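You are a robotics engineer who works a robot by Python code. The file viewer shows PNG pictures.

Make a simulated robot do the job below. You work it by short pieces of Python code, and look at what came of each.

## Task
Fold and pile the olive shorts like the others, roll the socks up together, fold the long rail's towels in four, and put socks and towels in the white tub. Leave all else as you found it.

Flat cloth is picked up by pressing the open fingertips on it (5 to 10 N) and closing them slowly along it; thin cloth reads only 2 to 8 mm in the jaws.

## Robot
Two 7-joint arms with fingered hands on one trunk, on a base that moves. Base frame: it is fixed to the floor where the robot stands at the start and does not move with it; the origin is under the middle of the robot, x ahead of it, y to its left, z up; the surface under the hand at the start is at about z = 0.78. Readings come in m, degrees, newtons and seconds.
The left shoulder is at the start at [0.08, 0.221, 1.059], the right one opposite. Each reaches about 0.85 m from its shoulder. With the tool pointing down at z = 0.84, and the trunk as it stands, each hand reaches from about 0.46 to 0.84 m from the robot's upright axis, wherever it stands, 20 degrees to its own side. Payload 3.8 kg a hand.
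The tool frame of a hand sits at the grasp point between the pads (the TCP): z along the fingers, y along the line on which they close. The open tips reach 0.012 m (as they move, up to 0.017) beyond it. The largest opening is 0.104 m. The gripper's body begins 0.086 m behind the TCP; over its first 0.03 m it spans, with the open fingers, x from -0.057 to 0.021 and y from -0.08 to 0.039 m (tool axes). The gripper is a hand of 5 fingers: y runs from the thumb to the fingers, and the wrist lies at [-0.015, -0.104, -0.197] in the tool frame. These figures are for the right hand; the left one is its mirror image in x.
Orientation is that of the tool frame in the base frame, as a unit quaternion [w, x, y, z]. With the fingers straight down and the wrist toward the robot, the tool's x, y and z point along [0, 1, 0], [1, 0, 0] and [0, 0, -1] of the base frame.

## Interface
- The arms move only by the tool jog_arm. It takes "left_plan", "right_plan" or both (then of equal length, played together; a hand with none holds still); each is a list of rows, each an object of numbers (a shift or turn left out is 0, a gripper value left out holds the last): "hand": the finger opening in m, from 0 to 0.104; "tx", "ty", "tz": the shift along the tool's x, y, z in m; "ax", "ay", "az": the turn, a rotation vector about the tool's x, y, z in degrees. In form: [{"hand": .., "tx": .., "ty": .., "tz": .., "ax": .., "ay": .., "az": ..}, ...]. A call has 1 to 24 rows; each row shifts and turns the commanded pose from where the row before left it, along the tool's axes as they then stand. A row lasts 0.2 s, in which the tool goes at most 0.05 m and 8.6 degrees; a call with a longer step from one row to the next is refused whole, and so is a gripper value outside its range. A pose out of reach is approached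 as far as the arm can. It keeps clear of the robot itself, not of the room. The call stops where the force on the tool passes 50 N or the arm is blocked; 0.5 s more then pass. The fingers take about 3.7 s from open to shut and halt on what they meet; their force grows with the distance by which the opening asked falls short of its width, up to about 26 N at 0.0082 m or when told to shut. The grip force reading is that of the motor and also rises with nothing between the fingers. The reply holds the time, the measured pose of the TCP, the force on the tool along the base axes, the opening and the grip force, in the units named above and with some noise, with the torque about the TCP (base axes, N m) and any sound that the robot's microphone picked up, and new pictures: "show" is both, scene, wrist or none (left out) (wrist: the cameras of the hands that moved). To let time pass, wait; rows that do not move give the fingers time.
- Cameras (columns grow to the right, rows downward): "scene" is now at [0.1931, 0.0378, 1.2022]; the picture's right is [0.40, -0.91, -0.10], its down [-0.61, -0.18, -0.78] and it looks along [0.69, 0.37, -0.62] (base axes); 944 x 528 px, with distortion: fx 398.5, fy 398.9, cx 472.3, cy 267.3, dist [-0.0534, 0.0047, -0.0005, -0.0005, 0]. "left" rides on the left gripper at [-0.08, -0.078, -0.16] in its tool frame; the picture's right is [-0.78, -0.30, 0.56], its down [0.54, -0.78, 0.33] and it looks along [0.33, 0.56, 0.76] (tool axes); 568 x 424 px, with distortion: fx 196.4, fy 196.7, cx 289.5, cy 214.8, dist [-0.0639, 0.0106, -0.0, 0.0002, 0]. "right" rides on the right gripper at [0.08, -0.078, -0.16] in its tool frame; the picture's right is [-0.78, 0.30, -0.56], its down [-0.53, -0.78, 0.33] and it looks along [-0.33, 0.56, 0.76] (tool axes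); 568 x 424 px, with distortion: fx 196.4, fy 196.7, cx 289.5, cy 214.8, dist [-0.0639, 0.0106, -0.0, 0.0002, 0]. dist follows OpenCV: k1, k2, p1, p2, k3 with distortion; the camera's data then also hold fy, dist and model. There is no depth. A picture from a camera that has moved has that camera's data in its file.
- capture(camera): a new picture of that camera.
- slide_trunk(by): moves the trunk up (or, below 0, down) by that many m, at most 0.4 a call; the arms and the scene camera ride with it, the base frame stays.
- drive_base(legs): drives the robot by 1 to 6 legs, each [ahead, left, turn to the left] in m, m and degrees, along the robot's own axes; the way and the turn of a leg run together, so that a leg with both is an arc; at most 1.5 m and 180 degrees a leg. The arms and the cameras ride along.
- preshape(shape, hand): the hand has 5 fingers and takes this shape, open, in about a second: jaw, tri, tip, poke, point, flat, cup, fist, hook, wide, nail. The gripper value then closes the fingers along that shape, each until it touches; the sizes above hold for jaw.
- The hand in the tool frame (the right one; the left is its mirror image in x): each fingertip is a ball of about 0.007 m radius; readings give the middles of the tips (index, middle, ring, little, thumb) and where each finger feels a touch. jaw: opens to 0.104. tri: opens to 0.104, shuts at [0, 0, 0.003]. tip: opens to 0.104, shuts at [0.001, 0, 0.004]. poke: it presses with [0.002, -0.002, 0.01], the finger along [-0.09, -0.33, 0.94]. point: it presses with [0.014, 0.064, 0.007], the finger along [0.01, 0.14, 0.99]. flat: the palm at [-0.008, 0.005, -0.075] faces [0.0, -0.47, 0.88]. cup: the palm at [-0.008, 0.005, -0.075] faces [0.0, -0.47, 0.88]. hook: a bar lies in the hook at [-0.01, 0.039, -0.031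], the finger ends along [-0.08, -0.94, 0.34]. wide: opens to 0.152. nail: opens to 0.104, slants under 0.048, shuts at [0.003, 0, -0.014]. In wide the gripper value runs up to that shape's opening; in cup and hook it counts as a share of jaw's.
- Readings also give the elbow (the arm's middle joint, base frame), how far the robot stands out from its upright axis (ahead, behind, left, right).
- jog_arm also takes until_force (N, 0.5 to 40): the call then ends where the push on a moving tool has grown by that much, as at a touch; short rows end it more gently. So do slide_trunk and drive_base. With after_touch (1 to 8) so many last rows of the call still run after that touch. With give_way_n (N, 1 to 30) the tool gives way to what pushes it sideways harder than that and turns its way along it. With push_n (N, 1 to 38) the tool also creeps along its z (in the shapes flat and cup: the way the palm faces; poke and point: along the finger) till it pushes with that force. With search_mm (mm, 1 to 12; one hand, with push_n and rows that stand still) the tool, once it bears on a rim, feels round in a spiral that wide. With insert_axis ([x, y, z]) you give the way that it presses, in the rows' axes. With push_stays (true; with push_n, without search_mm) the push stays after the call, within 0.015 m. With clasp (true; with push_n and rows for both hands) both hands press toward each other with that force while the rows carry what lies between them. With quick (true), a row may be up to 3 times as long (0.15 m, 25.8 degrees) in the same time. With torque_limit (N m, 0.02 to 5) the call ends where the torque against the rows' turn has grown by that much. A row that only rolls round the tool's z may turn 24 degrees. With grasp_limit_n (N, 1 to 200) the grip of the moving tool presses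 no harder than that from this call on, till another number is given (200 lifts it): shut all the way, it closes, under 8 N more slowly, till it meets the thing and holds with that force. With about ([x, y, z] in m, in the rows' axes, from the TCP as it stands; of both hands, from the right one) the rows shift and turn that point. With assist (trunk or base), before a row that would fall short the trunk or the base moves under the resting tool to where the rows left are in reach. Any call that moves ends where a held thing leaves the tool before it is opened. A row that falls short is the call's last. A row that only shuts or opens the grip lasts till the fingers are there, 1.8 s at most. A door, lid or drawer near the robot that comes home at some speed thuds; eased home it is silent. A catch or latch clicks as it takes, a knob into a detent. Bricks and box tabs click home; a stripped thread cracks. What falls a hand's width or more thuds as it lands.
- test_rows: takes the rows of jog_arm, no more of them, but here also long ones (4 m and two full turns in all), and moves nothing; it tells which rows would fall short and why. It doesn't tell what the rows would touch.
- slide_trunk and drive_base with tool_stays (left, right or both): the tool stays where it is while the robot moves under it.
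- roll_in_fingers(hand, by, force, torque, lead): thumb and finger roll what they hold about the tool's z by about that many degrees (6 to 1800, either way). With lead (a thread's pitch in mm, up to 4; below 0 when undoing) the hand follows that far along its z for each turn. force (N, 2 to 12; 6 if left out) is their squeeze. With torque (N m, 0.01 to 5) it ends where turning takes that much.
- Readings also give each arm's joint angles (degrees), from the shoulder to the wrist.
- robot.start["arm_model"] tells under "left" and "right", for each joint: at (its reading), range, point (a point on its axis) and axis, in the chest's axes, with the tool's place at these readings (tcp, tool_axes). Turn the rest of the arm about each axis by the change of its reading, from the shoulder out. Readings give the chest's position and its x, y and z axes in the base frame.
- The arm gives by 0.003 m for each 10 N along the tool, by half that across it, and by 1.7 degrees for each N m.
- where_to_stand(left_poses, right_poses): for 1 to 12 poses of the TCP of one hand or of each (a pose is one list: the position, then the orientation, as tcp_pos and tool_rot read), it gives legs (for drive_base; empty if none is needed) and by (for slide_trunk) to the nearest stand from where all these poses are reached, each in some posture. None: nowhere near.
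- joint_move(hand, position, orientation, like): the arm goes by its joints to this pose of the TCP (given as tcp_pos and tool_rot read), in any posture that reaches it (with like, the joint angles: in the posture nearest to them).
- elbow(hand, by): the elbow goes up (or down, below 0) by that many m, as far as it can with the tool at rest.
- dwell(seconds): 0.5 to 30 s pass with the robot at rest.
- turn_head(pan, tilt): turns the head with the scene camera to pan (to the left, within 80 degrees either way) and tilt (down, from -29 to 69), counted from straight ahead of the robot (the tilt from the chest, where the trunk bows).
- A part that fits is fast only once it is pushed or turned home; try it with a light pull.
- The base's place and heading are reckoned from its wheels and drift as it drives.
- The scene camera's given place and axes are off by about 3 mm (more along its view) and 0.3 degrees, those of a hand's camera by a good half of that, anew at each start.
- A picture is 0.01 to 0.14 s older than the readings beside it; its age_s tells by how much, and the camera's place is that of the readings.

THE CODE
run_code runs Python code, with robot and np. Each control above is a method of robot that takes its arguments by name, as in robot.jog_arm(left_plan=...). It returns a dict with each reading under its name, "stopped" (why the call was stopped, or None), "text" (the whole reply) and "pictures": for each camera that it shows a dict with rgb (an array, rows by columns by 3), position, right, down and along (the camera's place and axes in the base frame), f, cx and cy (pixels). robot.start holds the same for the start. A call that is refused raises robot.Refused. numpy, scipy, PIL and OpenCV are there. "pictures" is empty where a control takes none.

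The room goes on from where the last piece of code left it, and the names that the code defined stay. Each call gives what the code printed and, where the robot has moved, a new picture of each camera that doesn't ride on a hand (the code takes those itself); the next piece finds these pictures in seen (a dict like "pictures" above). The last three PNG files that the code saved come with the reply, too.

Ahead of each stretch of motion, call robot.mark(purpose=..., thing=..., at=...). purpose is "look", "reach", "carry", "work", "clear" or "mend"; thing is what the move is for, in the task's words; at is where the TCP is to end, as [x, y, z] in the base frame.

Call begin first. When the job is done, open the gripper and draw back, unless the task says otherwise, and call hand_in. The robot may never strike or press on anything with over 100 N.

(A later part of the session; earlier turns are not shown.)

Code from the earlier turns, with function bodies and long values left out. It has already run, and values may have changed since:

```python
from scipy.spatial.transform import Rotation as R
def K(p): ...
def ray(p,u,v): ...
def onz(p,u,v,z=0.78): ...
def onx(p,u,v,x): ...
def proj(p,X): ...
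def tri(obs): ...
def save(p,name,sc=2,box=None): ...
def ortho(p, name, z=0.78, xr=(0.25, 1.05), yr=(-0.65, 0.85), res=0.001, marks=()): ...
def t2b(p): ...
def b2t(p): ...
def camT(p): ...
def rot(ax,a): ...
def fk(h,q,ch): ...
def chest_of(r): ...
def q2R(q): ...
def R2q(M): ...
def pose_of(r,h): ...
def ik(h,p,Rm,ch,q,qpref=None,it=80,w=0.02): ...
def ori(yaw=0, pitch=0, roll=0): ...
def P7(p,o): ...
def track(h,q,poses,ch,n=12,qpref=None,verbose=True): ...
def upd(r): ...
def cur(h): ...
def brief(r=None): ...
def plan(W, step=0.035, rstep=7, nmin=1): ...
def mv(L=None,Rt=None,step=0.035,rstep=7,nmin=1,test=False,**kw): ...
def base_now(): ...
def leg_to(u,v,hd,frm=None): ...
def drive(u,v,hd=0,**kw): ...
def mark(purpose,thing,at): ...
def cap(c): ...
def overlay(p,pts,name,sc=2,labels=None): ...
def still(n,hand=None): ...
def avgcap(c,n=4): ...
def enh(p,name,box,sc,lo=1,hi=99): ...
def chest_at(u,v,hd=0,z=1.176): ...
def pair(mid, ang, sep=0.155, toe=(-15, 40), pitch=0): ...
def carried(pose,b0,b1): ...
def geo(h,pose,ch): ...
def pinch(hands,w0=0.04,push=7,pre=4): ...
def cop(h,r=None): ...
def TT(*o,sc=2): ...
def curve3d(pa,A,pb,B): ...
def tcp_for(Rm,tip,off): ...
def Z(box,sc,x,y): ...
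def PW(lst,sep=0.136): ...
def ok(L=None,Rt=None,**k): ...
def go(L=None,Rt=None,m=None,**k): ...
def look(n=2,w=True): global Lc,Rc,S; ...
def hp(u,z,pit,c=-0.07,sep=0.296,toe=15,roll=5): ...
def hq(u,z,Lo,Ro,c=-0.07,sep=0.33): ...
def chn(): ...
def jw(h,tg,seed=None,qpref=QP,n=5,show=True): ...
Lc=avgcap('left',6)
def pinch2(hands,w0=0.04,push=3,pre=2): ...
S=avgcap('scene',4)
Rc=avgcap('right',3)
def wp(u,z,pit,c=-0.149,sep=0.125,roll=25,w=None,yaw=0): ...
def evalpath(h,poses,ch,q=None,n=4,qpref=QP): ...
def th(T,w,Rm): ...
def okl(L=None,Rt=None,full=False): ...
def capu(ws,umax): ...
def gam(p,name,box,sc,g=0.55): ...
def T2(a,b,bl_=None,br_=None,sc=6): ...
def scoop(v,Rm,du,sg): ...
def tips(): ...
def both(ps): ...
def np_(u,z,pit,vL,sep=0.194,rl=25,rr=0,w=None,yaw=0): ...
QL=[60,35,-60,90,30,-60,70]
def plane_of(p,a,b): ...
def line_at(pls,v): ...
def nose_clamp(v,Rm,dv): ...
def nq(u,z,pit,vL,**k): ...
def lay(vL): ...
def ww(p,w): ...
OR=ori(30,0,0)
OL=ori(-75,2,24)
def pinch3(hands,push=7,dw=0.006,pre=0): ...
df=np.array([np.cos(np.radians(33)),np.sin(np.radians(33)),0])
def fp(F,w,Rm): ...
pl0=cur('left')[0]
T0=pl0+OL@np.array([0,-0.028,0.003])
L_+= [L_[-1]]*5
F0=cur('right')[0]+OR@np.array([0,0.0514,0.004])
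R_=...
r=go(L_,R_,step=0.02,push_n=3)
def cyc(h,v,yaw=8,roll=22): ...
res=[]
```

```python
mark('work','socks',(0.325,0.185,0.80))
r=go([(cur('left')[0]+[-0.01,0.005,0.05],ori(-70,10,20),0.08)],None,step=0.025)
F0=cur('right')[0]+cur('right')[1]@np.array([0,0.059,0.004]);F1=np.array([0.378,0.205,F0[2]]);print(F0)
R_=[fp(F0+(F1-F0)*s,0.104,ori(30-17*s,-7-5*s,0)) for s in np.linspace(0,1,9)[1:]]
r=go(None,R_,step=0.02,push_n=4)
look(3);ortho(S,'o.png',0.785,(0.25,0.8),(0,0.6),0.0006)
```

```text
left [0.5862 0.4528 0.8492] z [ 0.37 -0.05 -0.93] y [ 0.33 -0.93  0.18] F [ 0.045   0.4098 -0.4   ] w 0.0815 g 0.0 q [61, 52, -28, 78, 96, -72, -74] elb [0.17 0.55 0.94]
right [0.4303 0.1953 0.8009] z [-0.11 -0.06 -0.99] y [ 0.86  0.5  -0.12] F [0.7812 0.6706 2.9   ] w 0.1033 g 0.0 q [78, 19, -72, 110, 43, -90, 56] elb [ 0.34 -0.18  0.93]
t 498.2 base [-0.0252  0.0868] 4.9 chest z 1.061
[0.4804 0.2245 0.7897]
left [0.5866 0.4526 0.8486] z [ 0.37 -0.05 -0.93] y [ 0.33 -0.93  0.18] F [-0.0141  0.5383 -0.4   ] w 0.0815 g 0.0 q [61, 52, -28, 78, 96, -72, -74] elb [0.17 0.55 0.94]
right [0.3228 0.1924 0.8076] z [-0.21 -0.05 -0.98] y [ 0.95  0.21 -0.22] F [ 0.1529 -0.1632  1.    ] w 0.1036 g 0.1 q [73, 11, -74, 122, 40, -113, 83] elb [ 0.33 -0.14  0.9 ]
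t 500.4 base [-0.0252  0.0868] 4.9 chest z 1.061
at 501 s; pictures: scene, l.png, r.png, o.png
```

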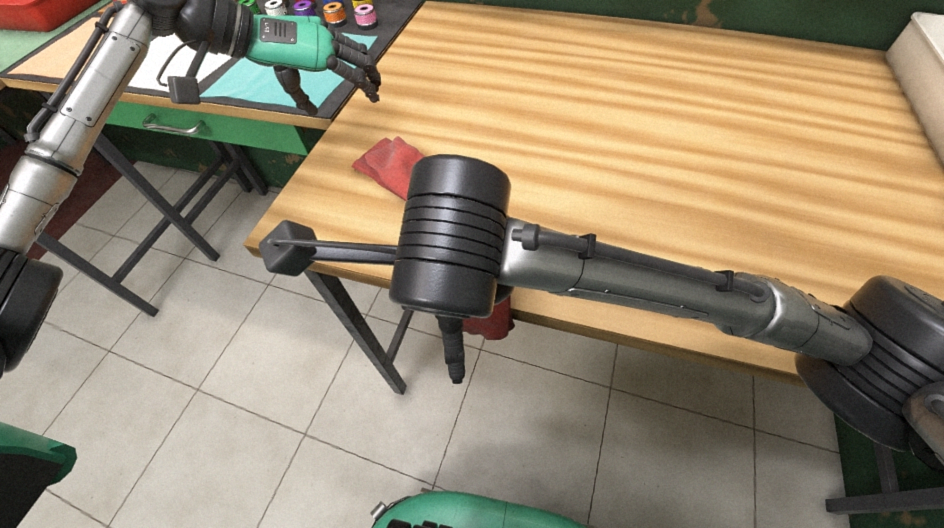

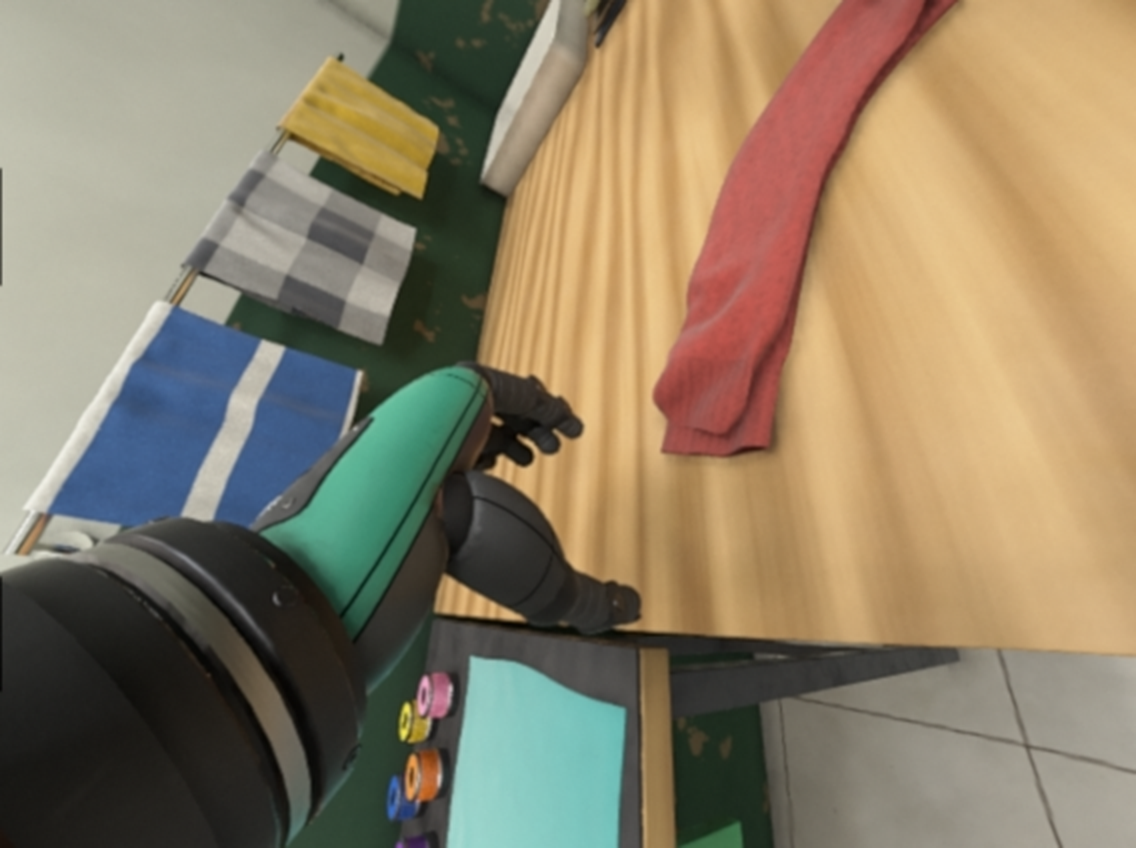

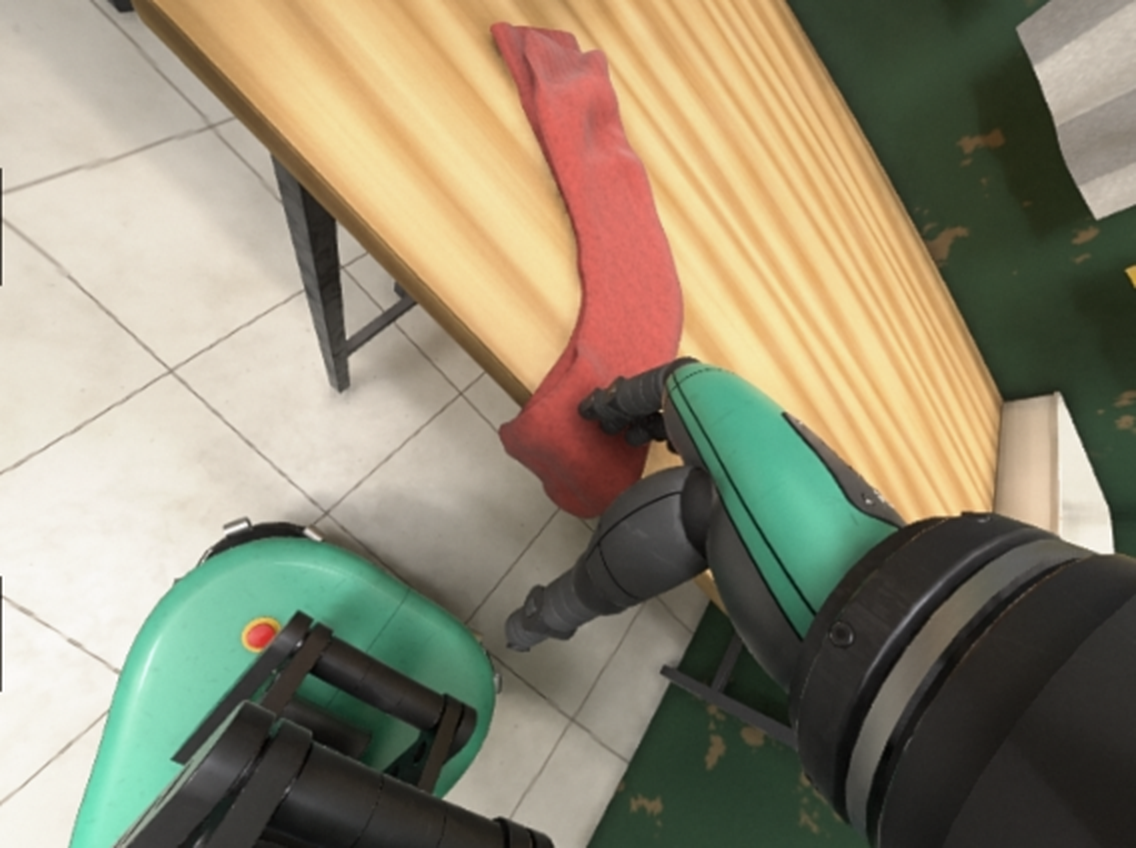

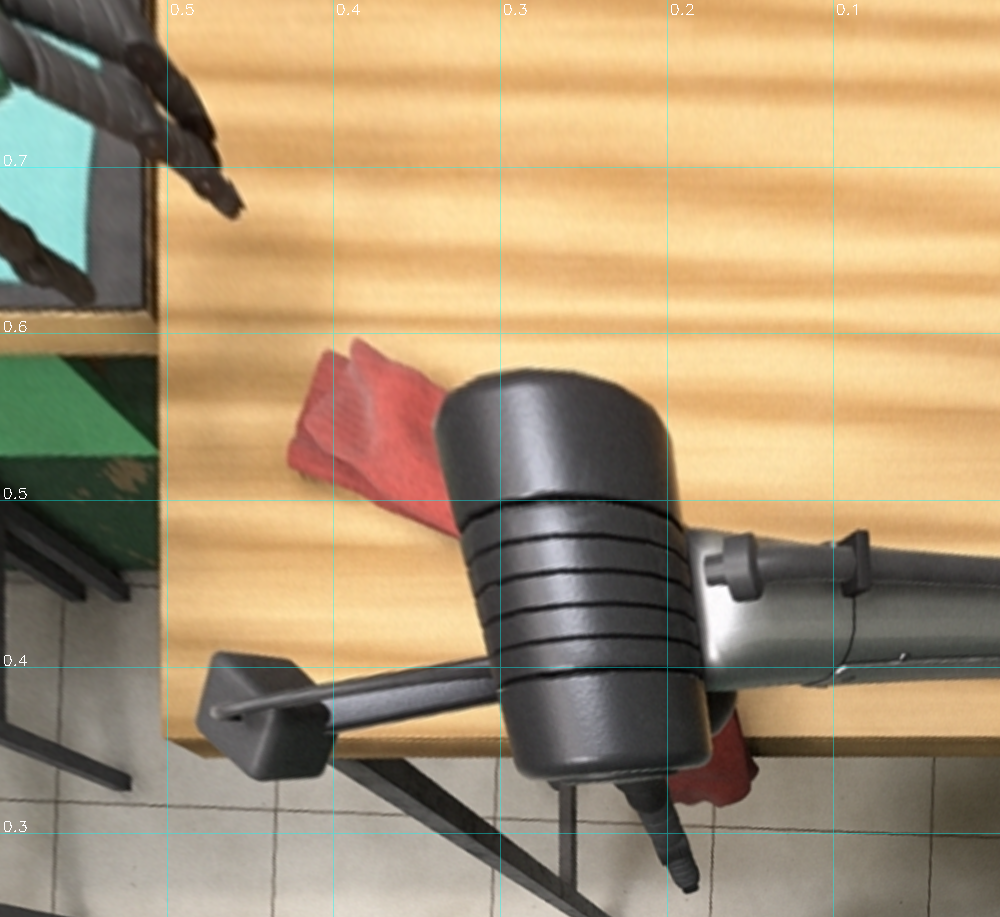

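```python
mark('reach','socks',(0.34,0.2,0.78))
r=drive(-0.12,0.12,10,tool_stays='right');print(r['stopped']);brief()
r=upd(robot.slide_trunk(by=0.14,tool_stays='right'));print(r['stopped']);brief()
look(3)
```

```text
None
left [0.4571 0.5368 0.8483] z [ 0.37 -0.01 -0.93] y [ 0.41 -0.89  0.18] F [-0.0141  0.5383 -0.2   ] w 0.0815 g 0.0 q [61, 52, -27, 78, 96, -72, -74] elb [0.04 0.59 0.94]
right [0.3223 0.1906 0.8072] z [-0.21 -0.05 -0.98] y [ 0.95  0.21 -0.21] F [0.1735 0.4689 0.5   ] w 0.1036 g 0.1 q [74, 26, -66, 119, 43, -104, 72] elb [ 0.25 -0.15  0.92]
t 503.8 base [-0.1224  0.1192] 9.8 chest z 1.0609
None
left [0.4567 0.537  0.9877] z [ 0.38 -0.01 -0.93] y [ 0.41 -0.89  0.18] F [ 0.1838  0.785  -0.3   ] w 0.0815 g 0.0 q [56, 35, -16, 60, 80, -81, -83] elb [0.05 0.53 1.08]
right [0.3226 0.1903 0.8065] z [-0.21 -0.05 -0.98] y [ 0.95  0.22 -0.21] F [-0.1632 -0.1529  1.4   ] w 0.1036 g 0.0 q [57, 25, -79, 98, 33, -80, 70] elb [ 0.19 -0.16  1.04]
t 506.4 base [-0.1223  0.1191] 9.8 chest z 1.2103
at 506 s; pictures: scene, s.png, l.png, r.png
```

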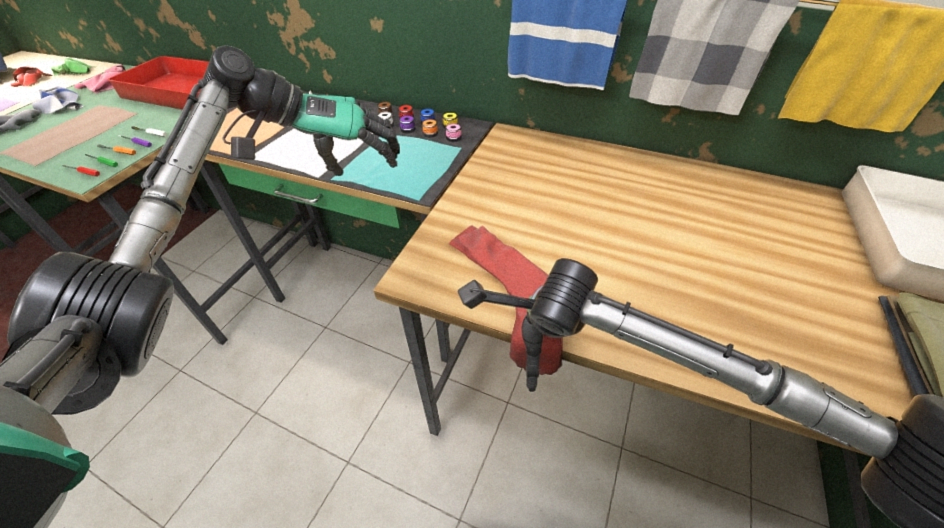

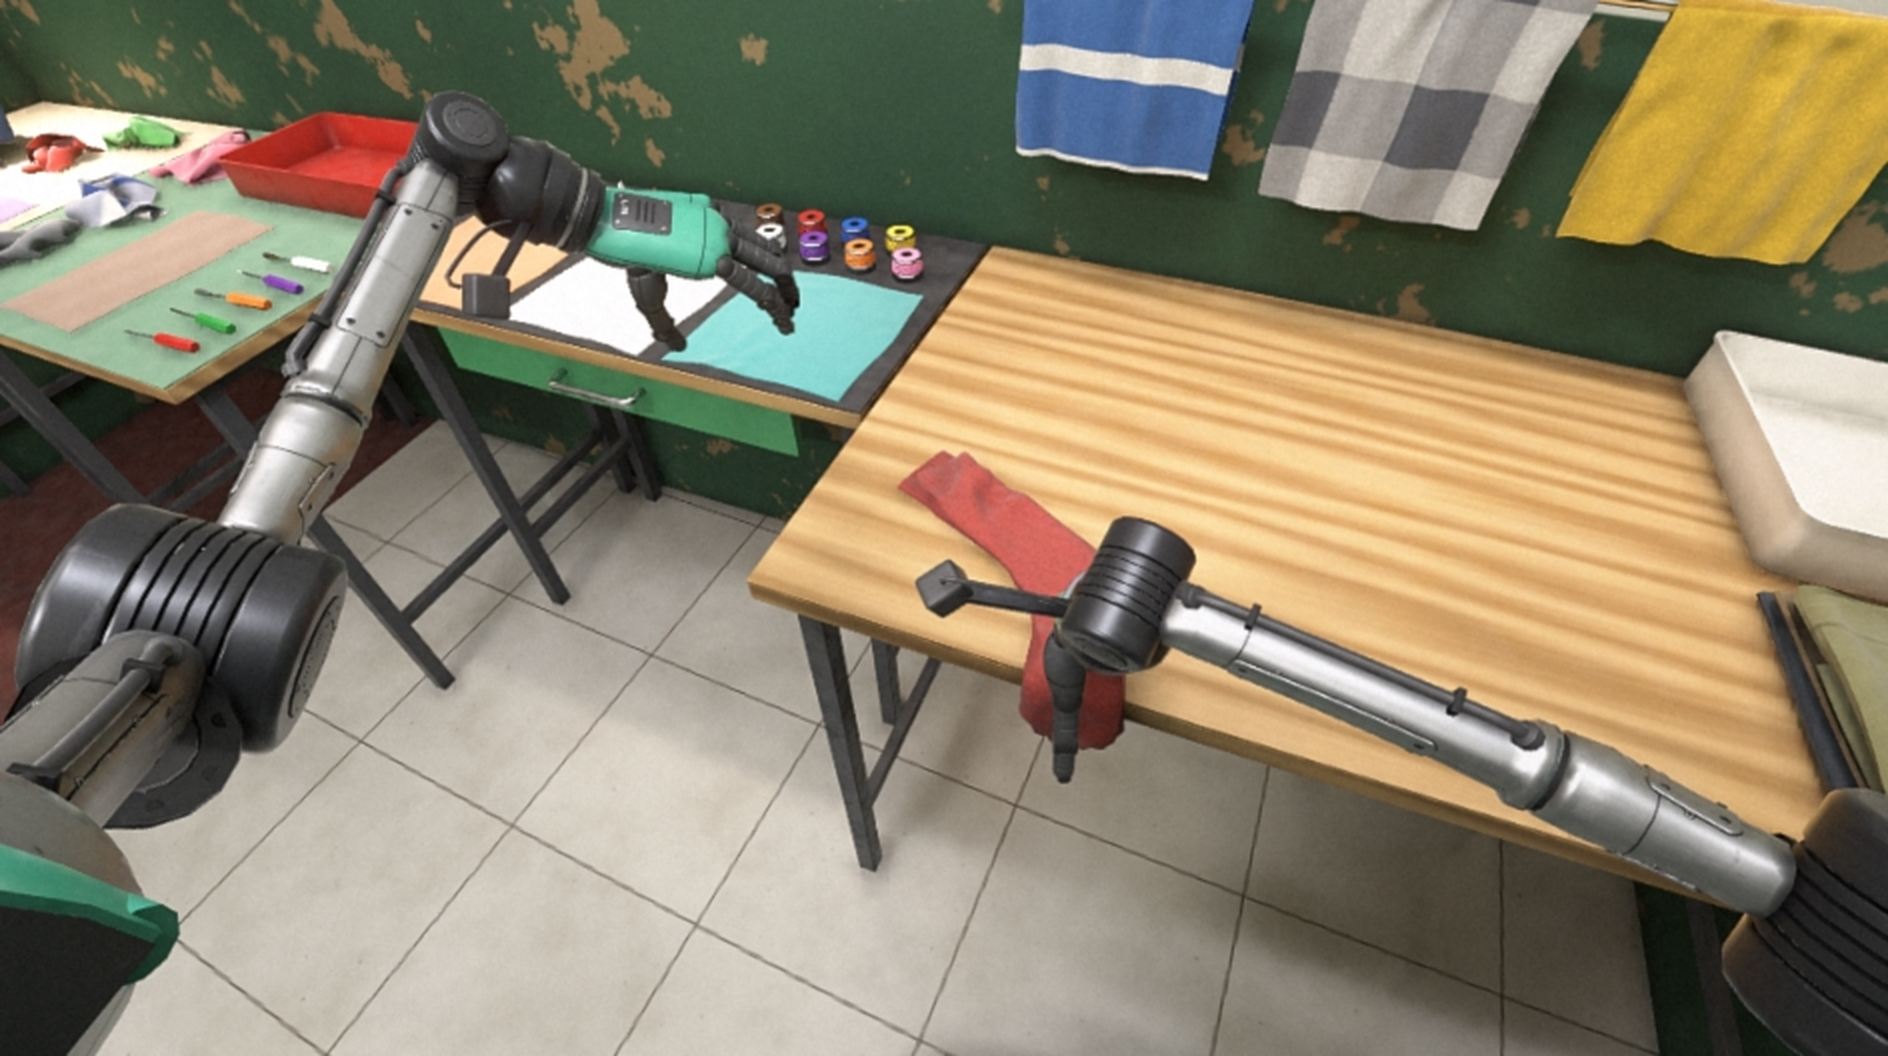

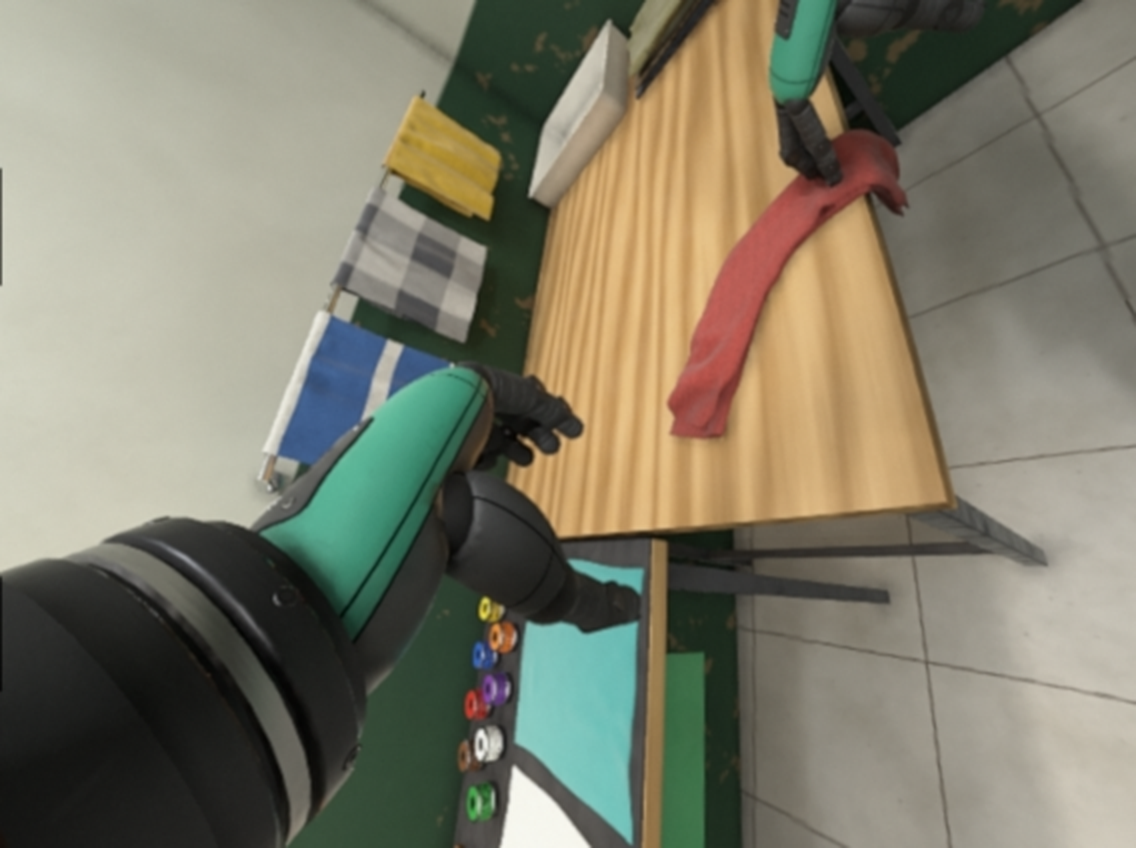

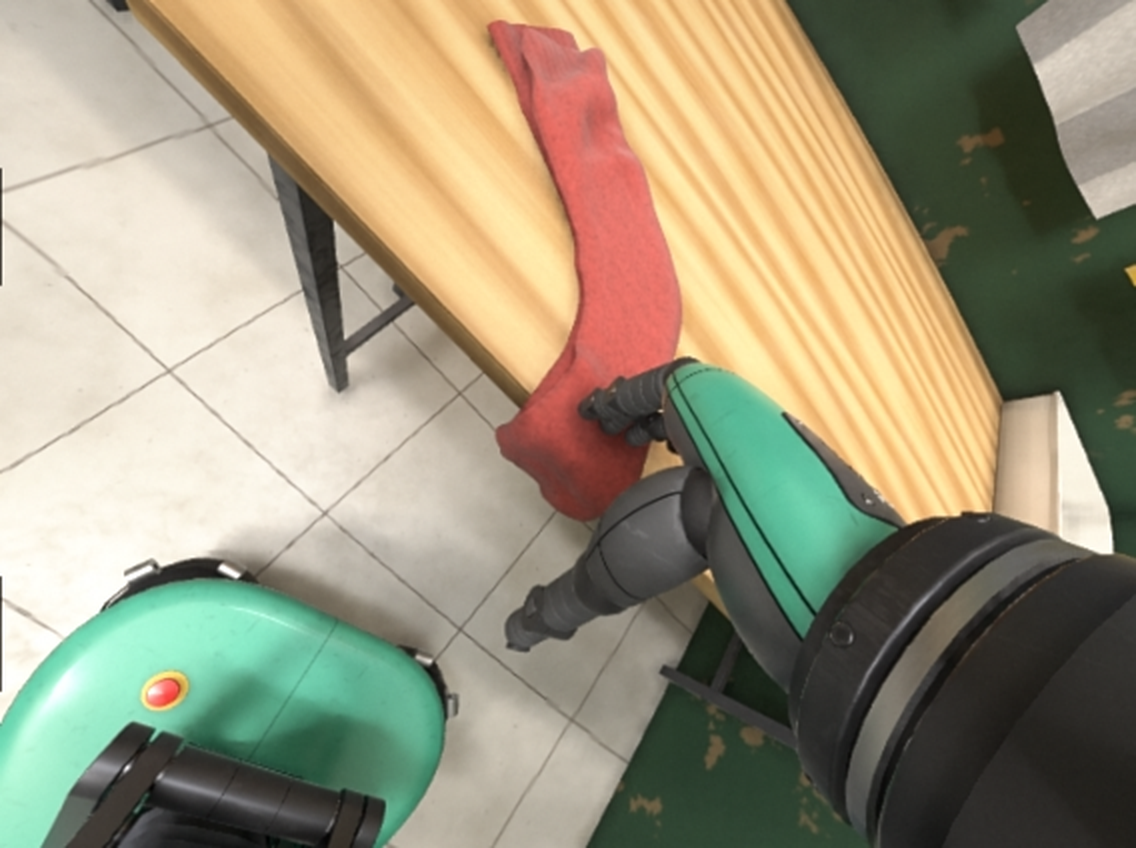

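```python
pR,RRc=cur('right');F0=pR+RRc@np.array([0,0.059,0.004]);print(F0)
YAW=8
OLc=ori(YAW,72,-22)
preL=th((0.26,0.205,0.70),0.104,OLc)
wl=jw('left',preL,qpref=[46,25,-110,78,-75,-75,148],n=6)
wl=[((0.40,0.48,0.95),ori(-45,15,5),0.104),((0.32,0.39,0.89),ori(-20,35,-12),0.104),((0.28,0.30,0.82),ori(0,55,-20),0.104),preL]
wr=[fp(F0+[0,0,0.0005*i],w,ori(13-i,-12-5*i,1.5*i)) for i,w in ((1,0.084),(2,0.064),(3,0.044),(4,0.03))]
print(okl(wl+[th((0.35,0.19,0.70),0.104,OLc),((0.33,0.19,0.79),OLc),((0.29,0.19,0.8),ori(YAW,45,-22)),((0.31,0.19,0.835),ori(YAW,0,-22)),((0.36,0.19,0.815),ori(YAW,-50,-22))]))
r=go(wl,wr,m=('reach','socks',(0.335,0.19,0.79)),step=0.035,rstep=7)
look(3)
```

```text
[0.3779 0.2028 0.7899]
left [  39.   24. -114.   73.  -86.  -90.  149.] 0.0 [[0.4, 0.55, 0.86], [0.36, 0.57, 0.79], [0.36, 0.57, 0.77], [0.38, 0.51, 0.76], [0.38, 0.38, 0.76], [0.28, 0.21, 0.76]]
left hand would fall short: row 4, 5, 6, 7, 8, 9 (row 4: the arm would meet the robot's body; short by 0.035 m and 6.0 degrees; another posture of the arm reaches the last pose; with assist the robot looks for a place from which the rows are in reach)
NOT RUN: left hand would fall short: row 16, 17 (row 16: the arm would meet the robot's body; short by 0.008 m and 1.0 degrees; the last pose is in reach with the trunk moved by -0.05 m; with assist the robot looks for a place from which the rows are in reach)
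at 506 s; pictures: scene, s.png, l.png, r.png
```

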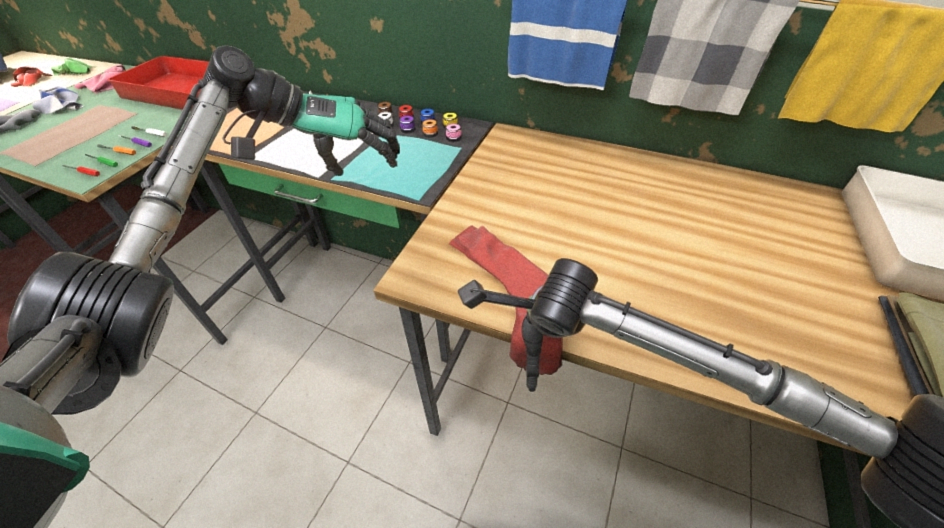

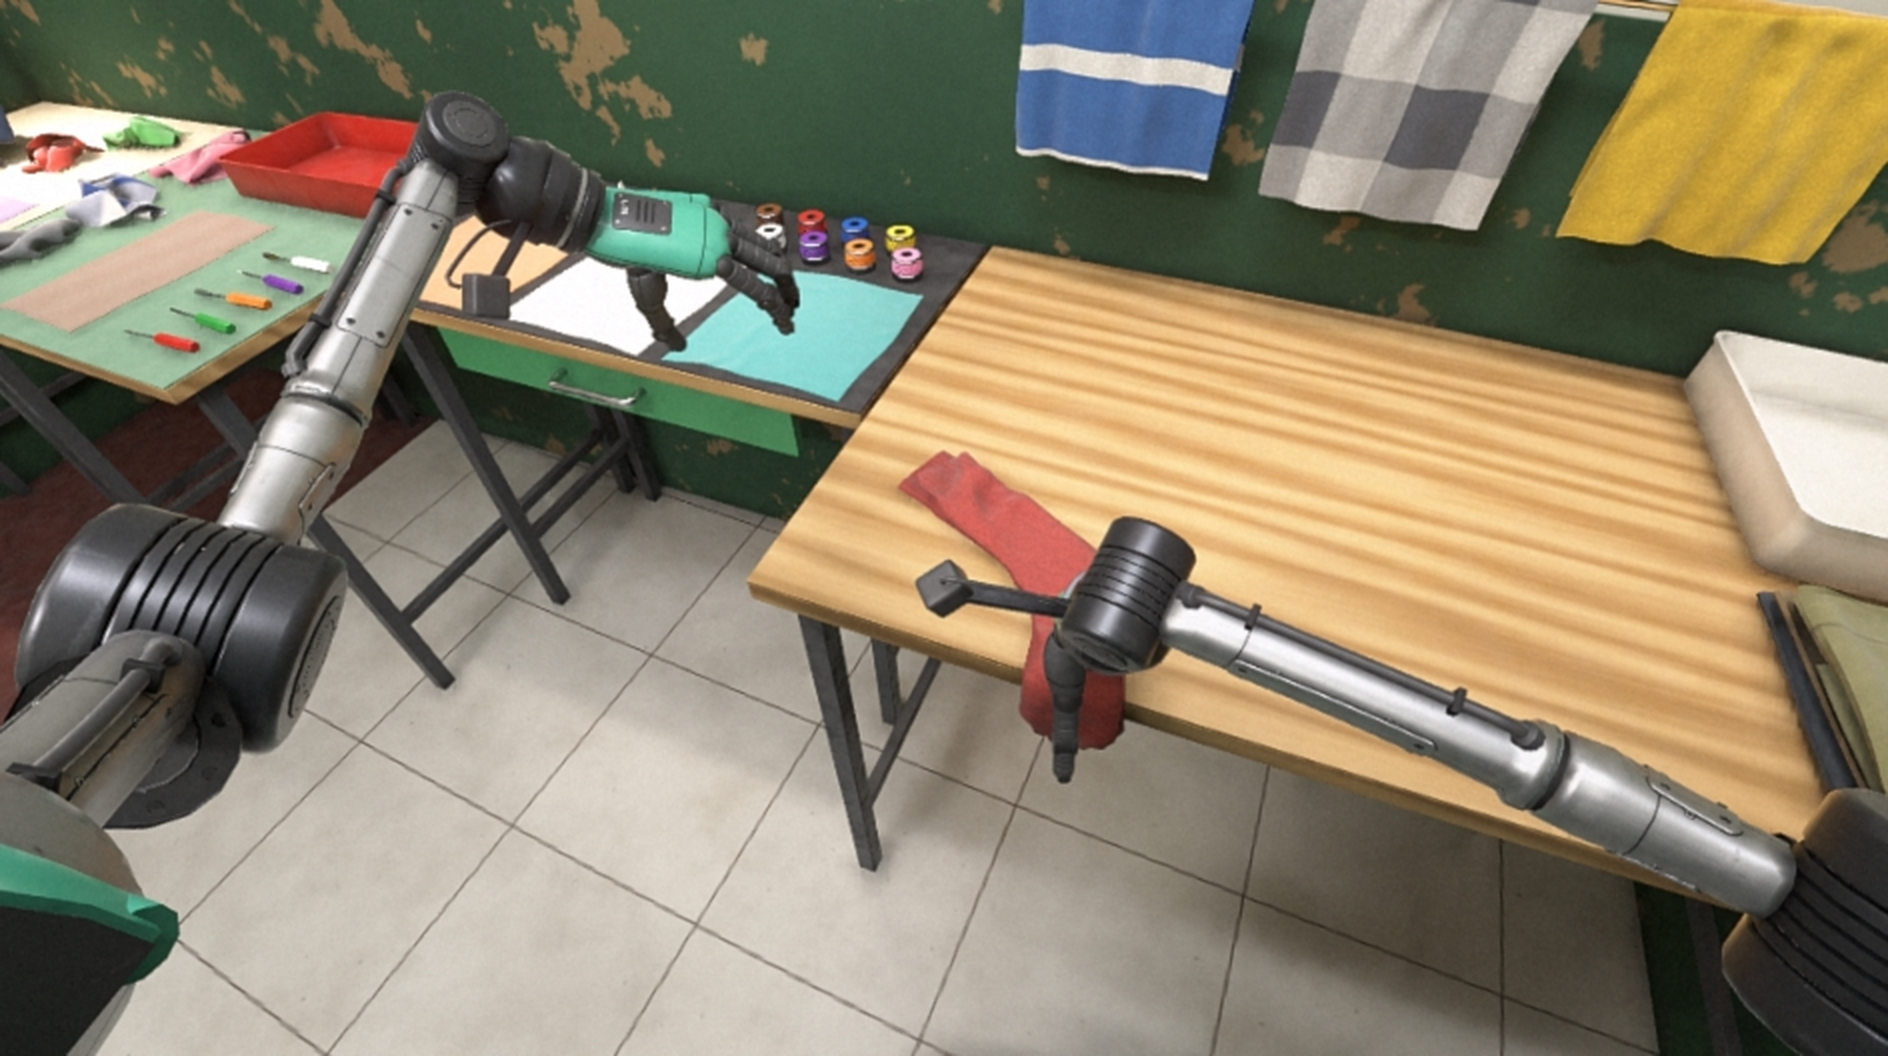

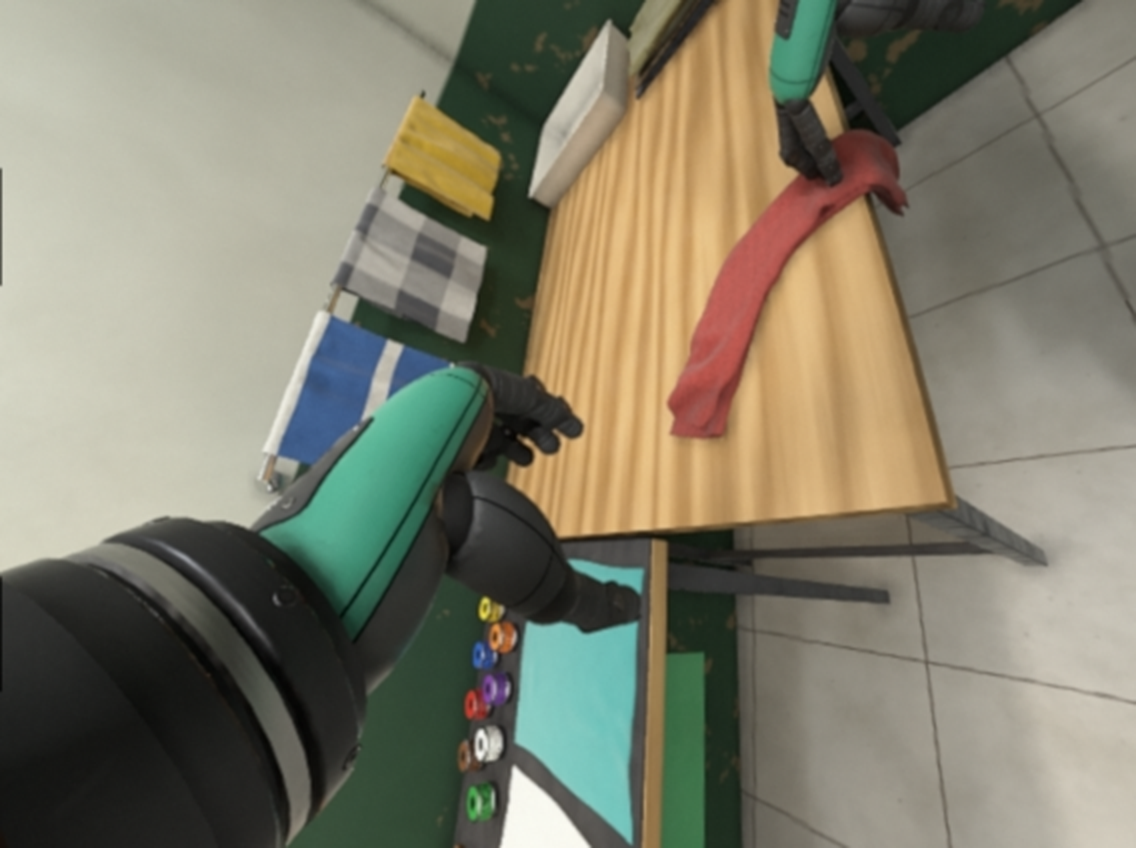

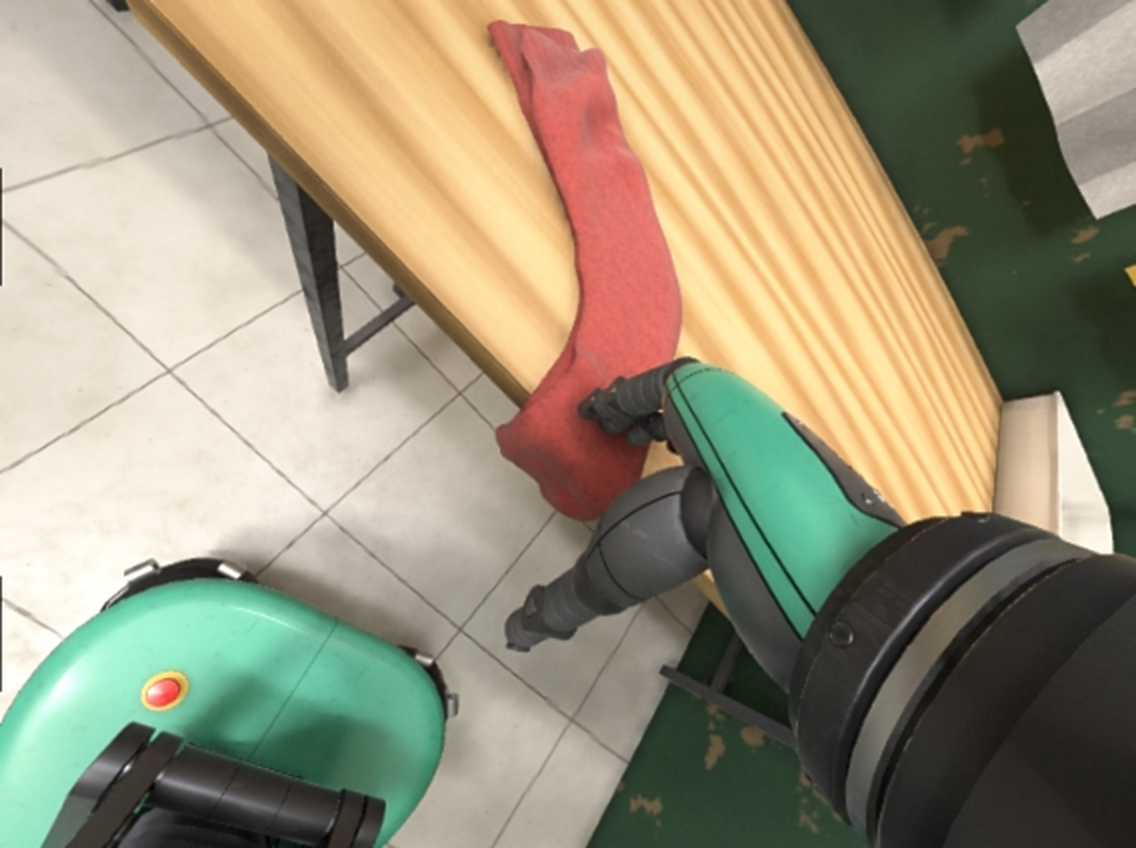

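```python
bs=(490,300,590,400);bl=(380,50,480,130)
gam(S,'es.png',bs,10,0.6);gam(Lc,'el.png',bl,10,0.6)
for pit,roll,u0,z0 in [(72,-35,0.28,0.71),(62,-22,0.285,0.72),(62,-35,0.285,0.72),(66,-30,0.29,0.72),(55,-30,0.29,0.72)]:
    O=ori(YAW,pit,roll)
    wl=[((0.40,0.48,0.95),ori(-45,15,5),0.104),((0.33,0.39,0.89),ori(-20,35,-15),0.104),((0.30,0.30,0.82),ori(0,52,roll),0.104),th((u0,0.22,z0),0.104,O)]
    print(pit,roll,okl(wl+[th((0.35,0.19,z0),0.104,O),((0.33,0.19,0.79),O),((0.30,0.19,0.8),ori(YAW,40,roll)),((0.31,0.19,0.835),ori(YAW,0,-22)),((0.36,0.19,0.815),ori(YAW,-50,-22))]))
```

```text
72 -35 left hand would fall short: row 8, 9 (row 8: joint 5 at its end (1 is at the shoulder); short by 0.016 m and 18.0 degrees; another posture of the arm reaches the last pose; with assist the robot looks for a place from which the rows are in reach)
62 -22 left hand would fall short: row 4, 5, 6, 7, 8, 9 (row 4: the arm would meet the robot's body; short by 0.01 m and 1.0 degrees; another posture of the arm reaches the last pose; with assist the robot looks for a place from which the rows are in reach)
62 -35 left hand would fall short: row 8, 9 (row 8: joint 5 at its end (1 is at the shoulder); short by 0.016 m and 18.0 degrees; another posture of the arm reaches the last pose; with assist the robot looks for a place from which the rows are in reach)
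66 -30 left hand would fall short: row 8, 9 (row 8: joint 5 at its end (1 is at the shoulder); short by 0.017 m and 18.0 degrees; another posture of the arm reaches the last pose; with assist the robot looks for a place from which the rows are in reach)
55 -30 left hand would fall short: row 8, 9 (row 8: joint 5 at its end (1 is at the shoulder); short by 0.017 m and 18.0 degrees; another posture of the arm reaches the last pose; with assist the robot looks for a place from which the rows are in reach)
at 506 s; pictures: scene, es.png, el.png
```

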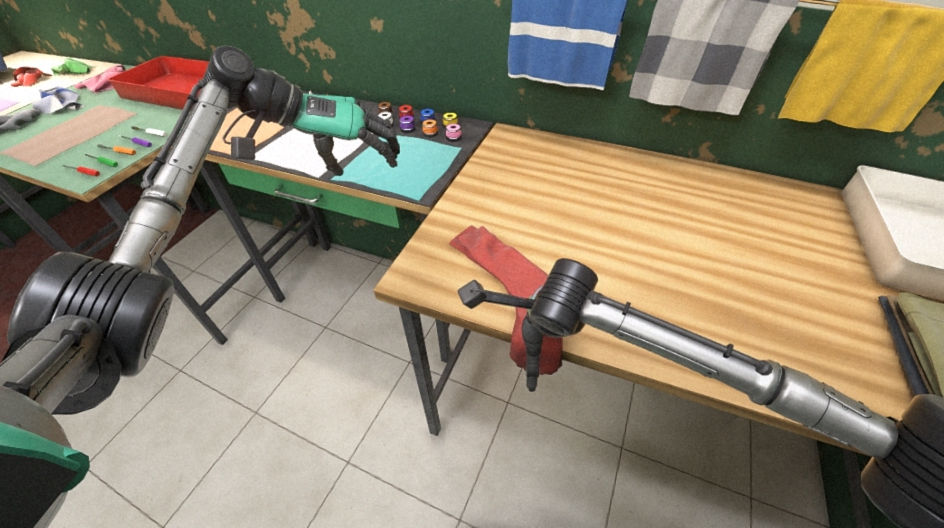

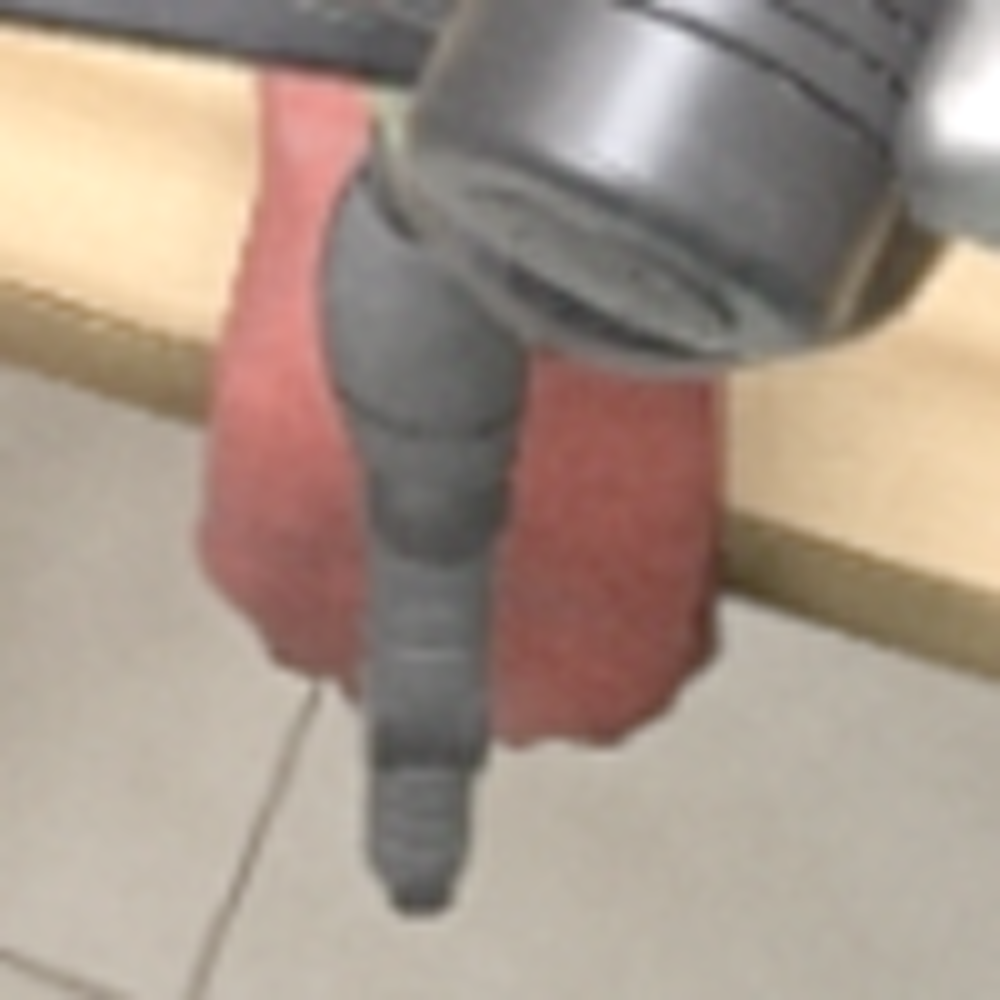

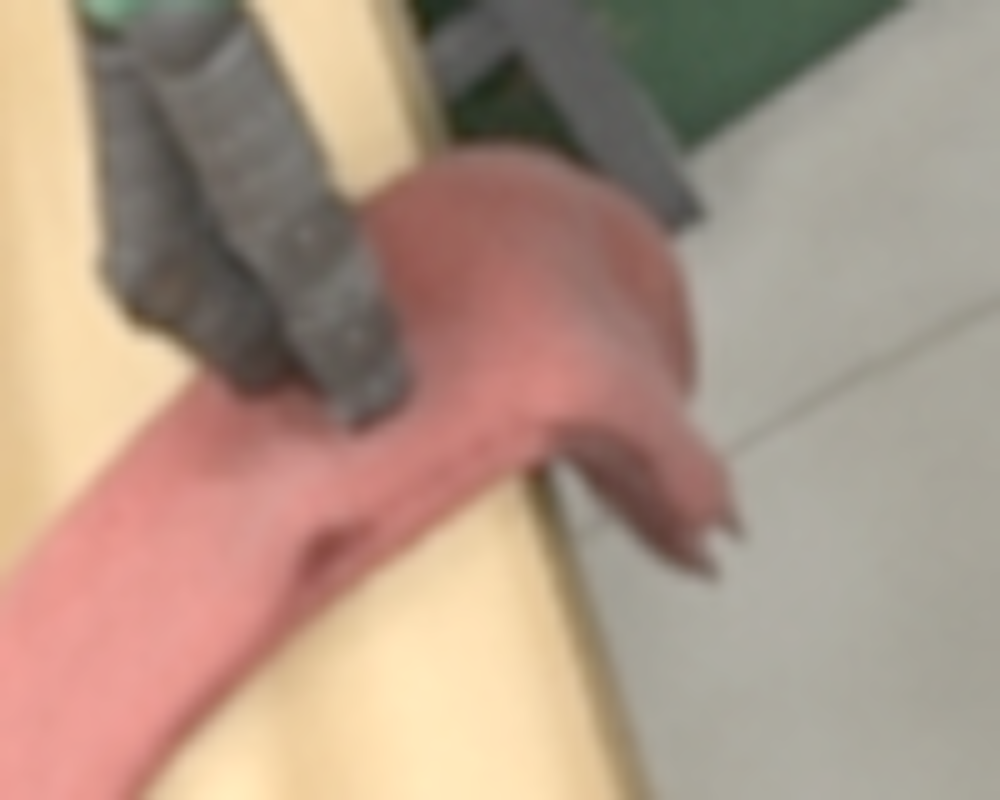

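```python
def okm(h,ws,nfine,step=0.05,rstep=8.5,full=False):
    o=plan({h:ws[:nfine]},step,rstep)[h]
    o2=plan({h:ws},9,170)[h][nfine:]
    rows=o+o2
    t=robot.test_rows(**{h+'_plan':rows[:24]});return len(o),len(rows),(t['text'] if full else t['text'].split('\n')[0])
for pit,roll,u0,z0 in [(72,-33,0.28,0.70),(66,-30,0.285,0.705)]:
    O=ori(YAW,pit,roll)
    wl=[((0.33,0.36,0.90),ori(5,10,-15),0.104),((0.29,0.28,0.82),ori(8,45,roll),0.104),th((u0,0.225,z0),0.104,O)]
    print(pit,roll,okm('left',wl+[th((0.35,0.19,z0),0.104,O),((0.31,0.19,0.785),O),((0.31,0.19,0.81),ori(YAW,30,-28)),((0.33,0.19,0.83),ori(YAW,-10,-22)),((0.36,0.19,0.815),ori(YAW,-50,-22))],3))
TT((Lc,)+Z(bl,10,715,575),(S,)+Z(bs,10,300,680));TT((Lc,)+Z(bl,10,740,535),(S,)+Z(bs,10,300,680))
```

```text
72 -33 (18, 23, 'every row is in reach')
66 -30 (17, 22, 'every row is in reach')
   [0.3537 0.2145 0.7043] [[3.4, -0.1], [1.9, -2.5]]
   [0.3483 0.2142 0.7114] [[2.7, -0.1], [1.5, -2.0]]
at 506 s; pictures: scene
```

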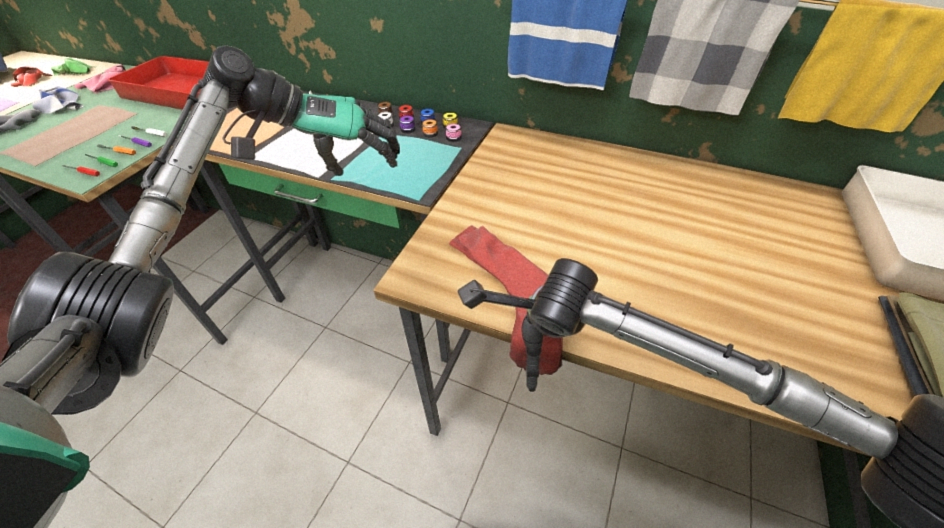

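```python
O=ori(YAW,70,-32)
wl=[((0.33,0.36,0.90),ori(5,10,-15),0.104),((0.29,0.28,0.82),ori(8,45,-32),0.104),th((0.278,0.225,0.71),0.104,O)]
wr=[fp(F0+[0.025,0.003,-0.0005],0.06,ori(10,-24,0)),fp(F0+[0.038,0.005,-0.0005],0.04,ori(8,-30,0)),fp(F0+[0.042,0.005,-0.0005],0.03,ori(8,-33,0))]
# spread the right hand's closing evenly over the rows
o=plan({'left':wl,'right':wr},0.045,7.5);n=len(o['right'])
for i,row in enumerate(o['right']): row['hand']=float(max(0.03,0.104-0.0046*(i+1)))
print(n,[round(x['hand'],3) for x in o['right']])
Ls=[];p0,R0=cur('left')
# resample the left path to n poses, and give the right its own pose for each row
def resample(h,ws,n,rw=0.005):
    p0,R0=cur(h);P=[(p0,R0)]+[(np.array(w[0],float),w[1]) for w in ws]
    d=np.r_[0,np.cumsum([max(np.linalg.norm(b[0]-a[0]),rw*np.degrees(np.linalg.norm(R.from_matrix(a[1].T@b[1]).as_rotvec())),1e-6) for a,b in zip(P[:-1],P[1:])])]
    out=[]
    for s in np.linspace(0,d[-1],n+1)[1:]:
        i=min(np.searchsorted(d,s)-1,len(ws)-1);i=max(i,0);t=(s-d[i])/(d[i+1]-d[i]);a,b=P[i],P[i+1]
        out.append((a[0]+(b[0]-a[0])*t,a[1]@R.from_rotvec(R.from_matrix(a[1].T@b[1]).as_rotvec()*t).as_matrix())+tuple(ws[i][2:]))
    return out
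L_=resample('left',wl,20)
R_=[fp(F0+np.array([0.042,0.005,-0.0005])*min(1,s*1.5),0.104-0.074*s,ori(13-5*s,-12-21*s,0)) for s in np.linspace(0,1,21)[1:]]
r=go(L_,R_,m=('reach','socks',(0.335,0.19,0.79)),step=0.05,rstep=8.5)
look(3)
```

```text
20 [0.099, 0.095, 0.09, 0.086, 0.081, 0.076, 0.072, 0.067, 0.063, 0.058, 0.053, 0.049, 0.044, 0.04, 0.035, 0.03, 0.03, 0.03, 0.03, 0.03]
left [0.2963 0.2286 0.7675] z [ 0.86 -0.41 -0.29] y [0.34 0.05 0.94] F [ 0.8712  1.4903 -0.6   ] w 0.0958 g 0.0 q [-2, 19, -37, 74, 17, 52, 7] elb [-0.15  0.41  0.92]
right [0.4037 0.2058 0.8059] z [-0.54 -0.08 -0.84] y [ 0.83  0.12 -0.54] F [0.1632 0.1529 1.1   ] w 0.0302 g 0.1 q [66, 5, -69, 51, 54, -82, 45] elb [ 0.21 -0.05  1.08]
t 510.9 base [-0.1223  0.1191] 9.8 chest z 1.21
at 512 s; pictures: scene, s.png, l.png, r.png
```

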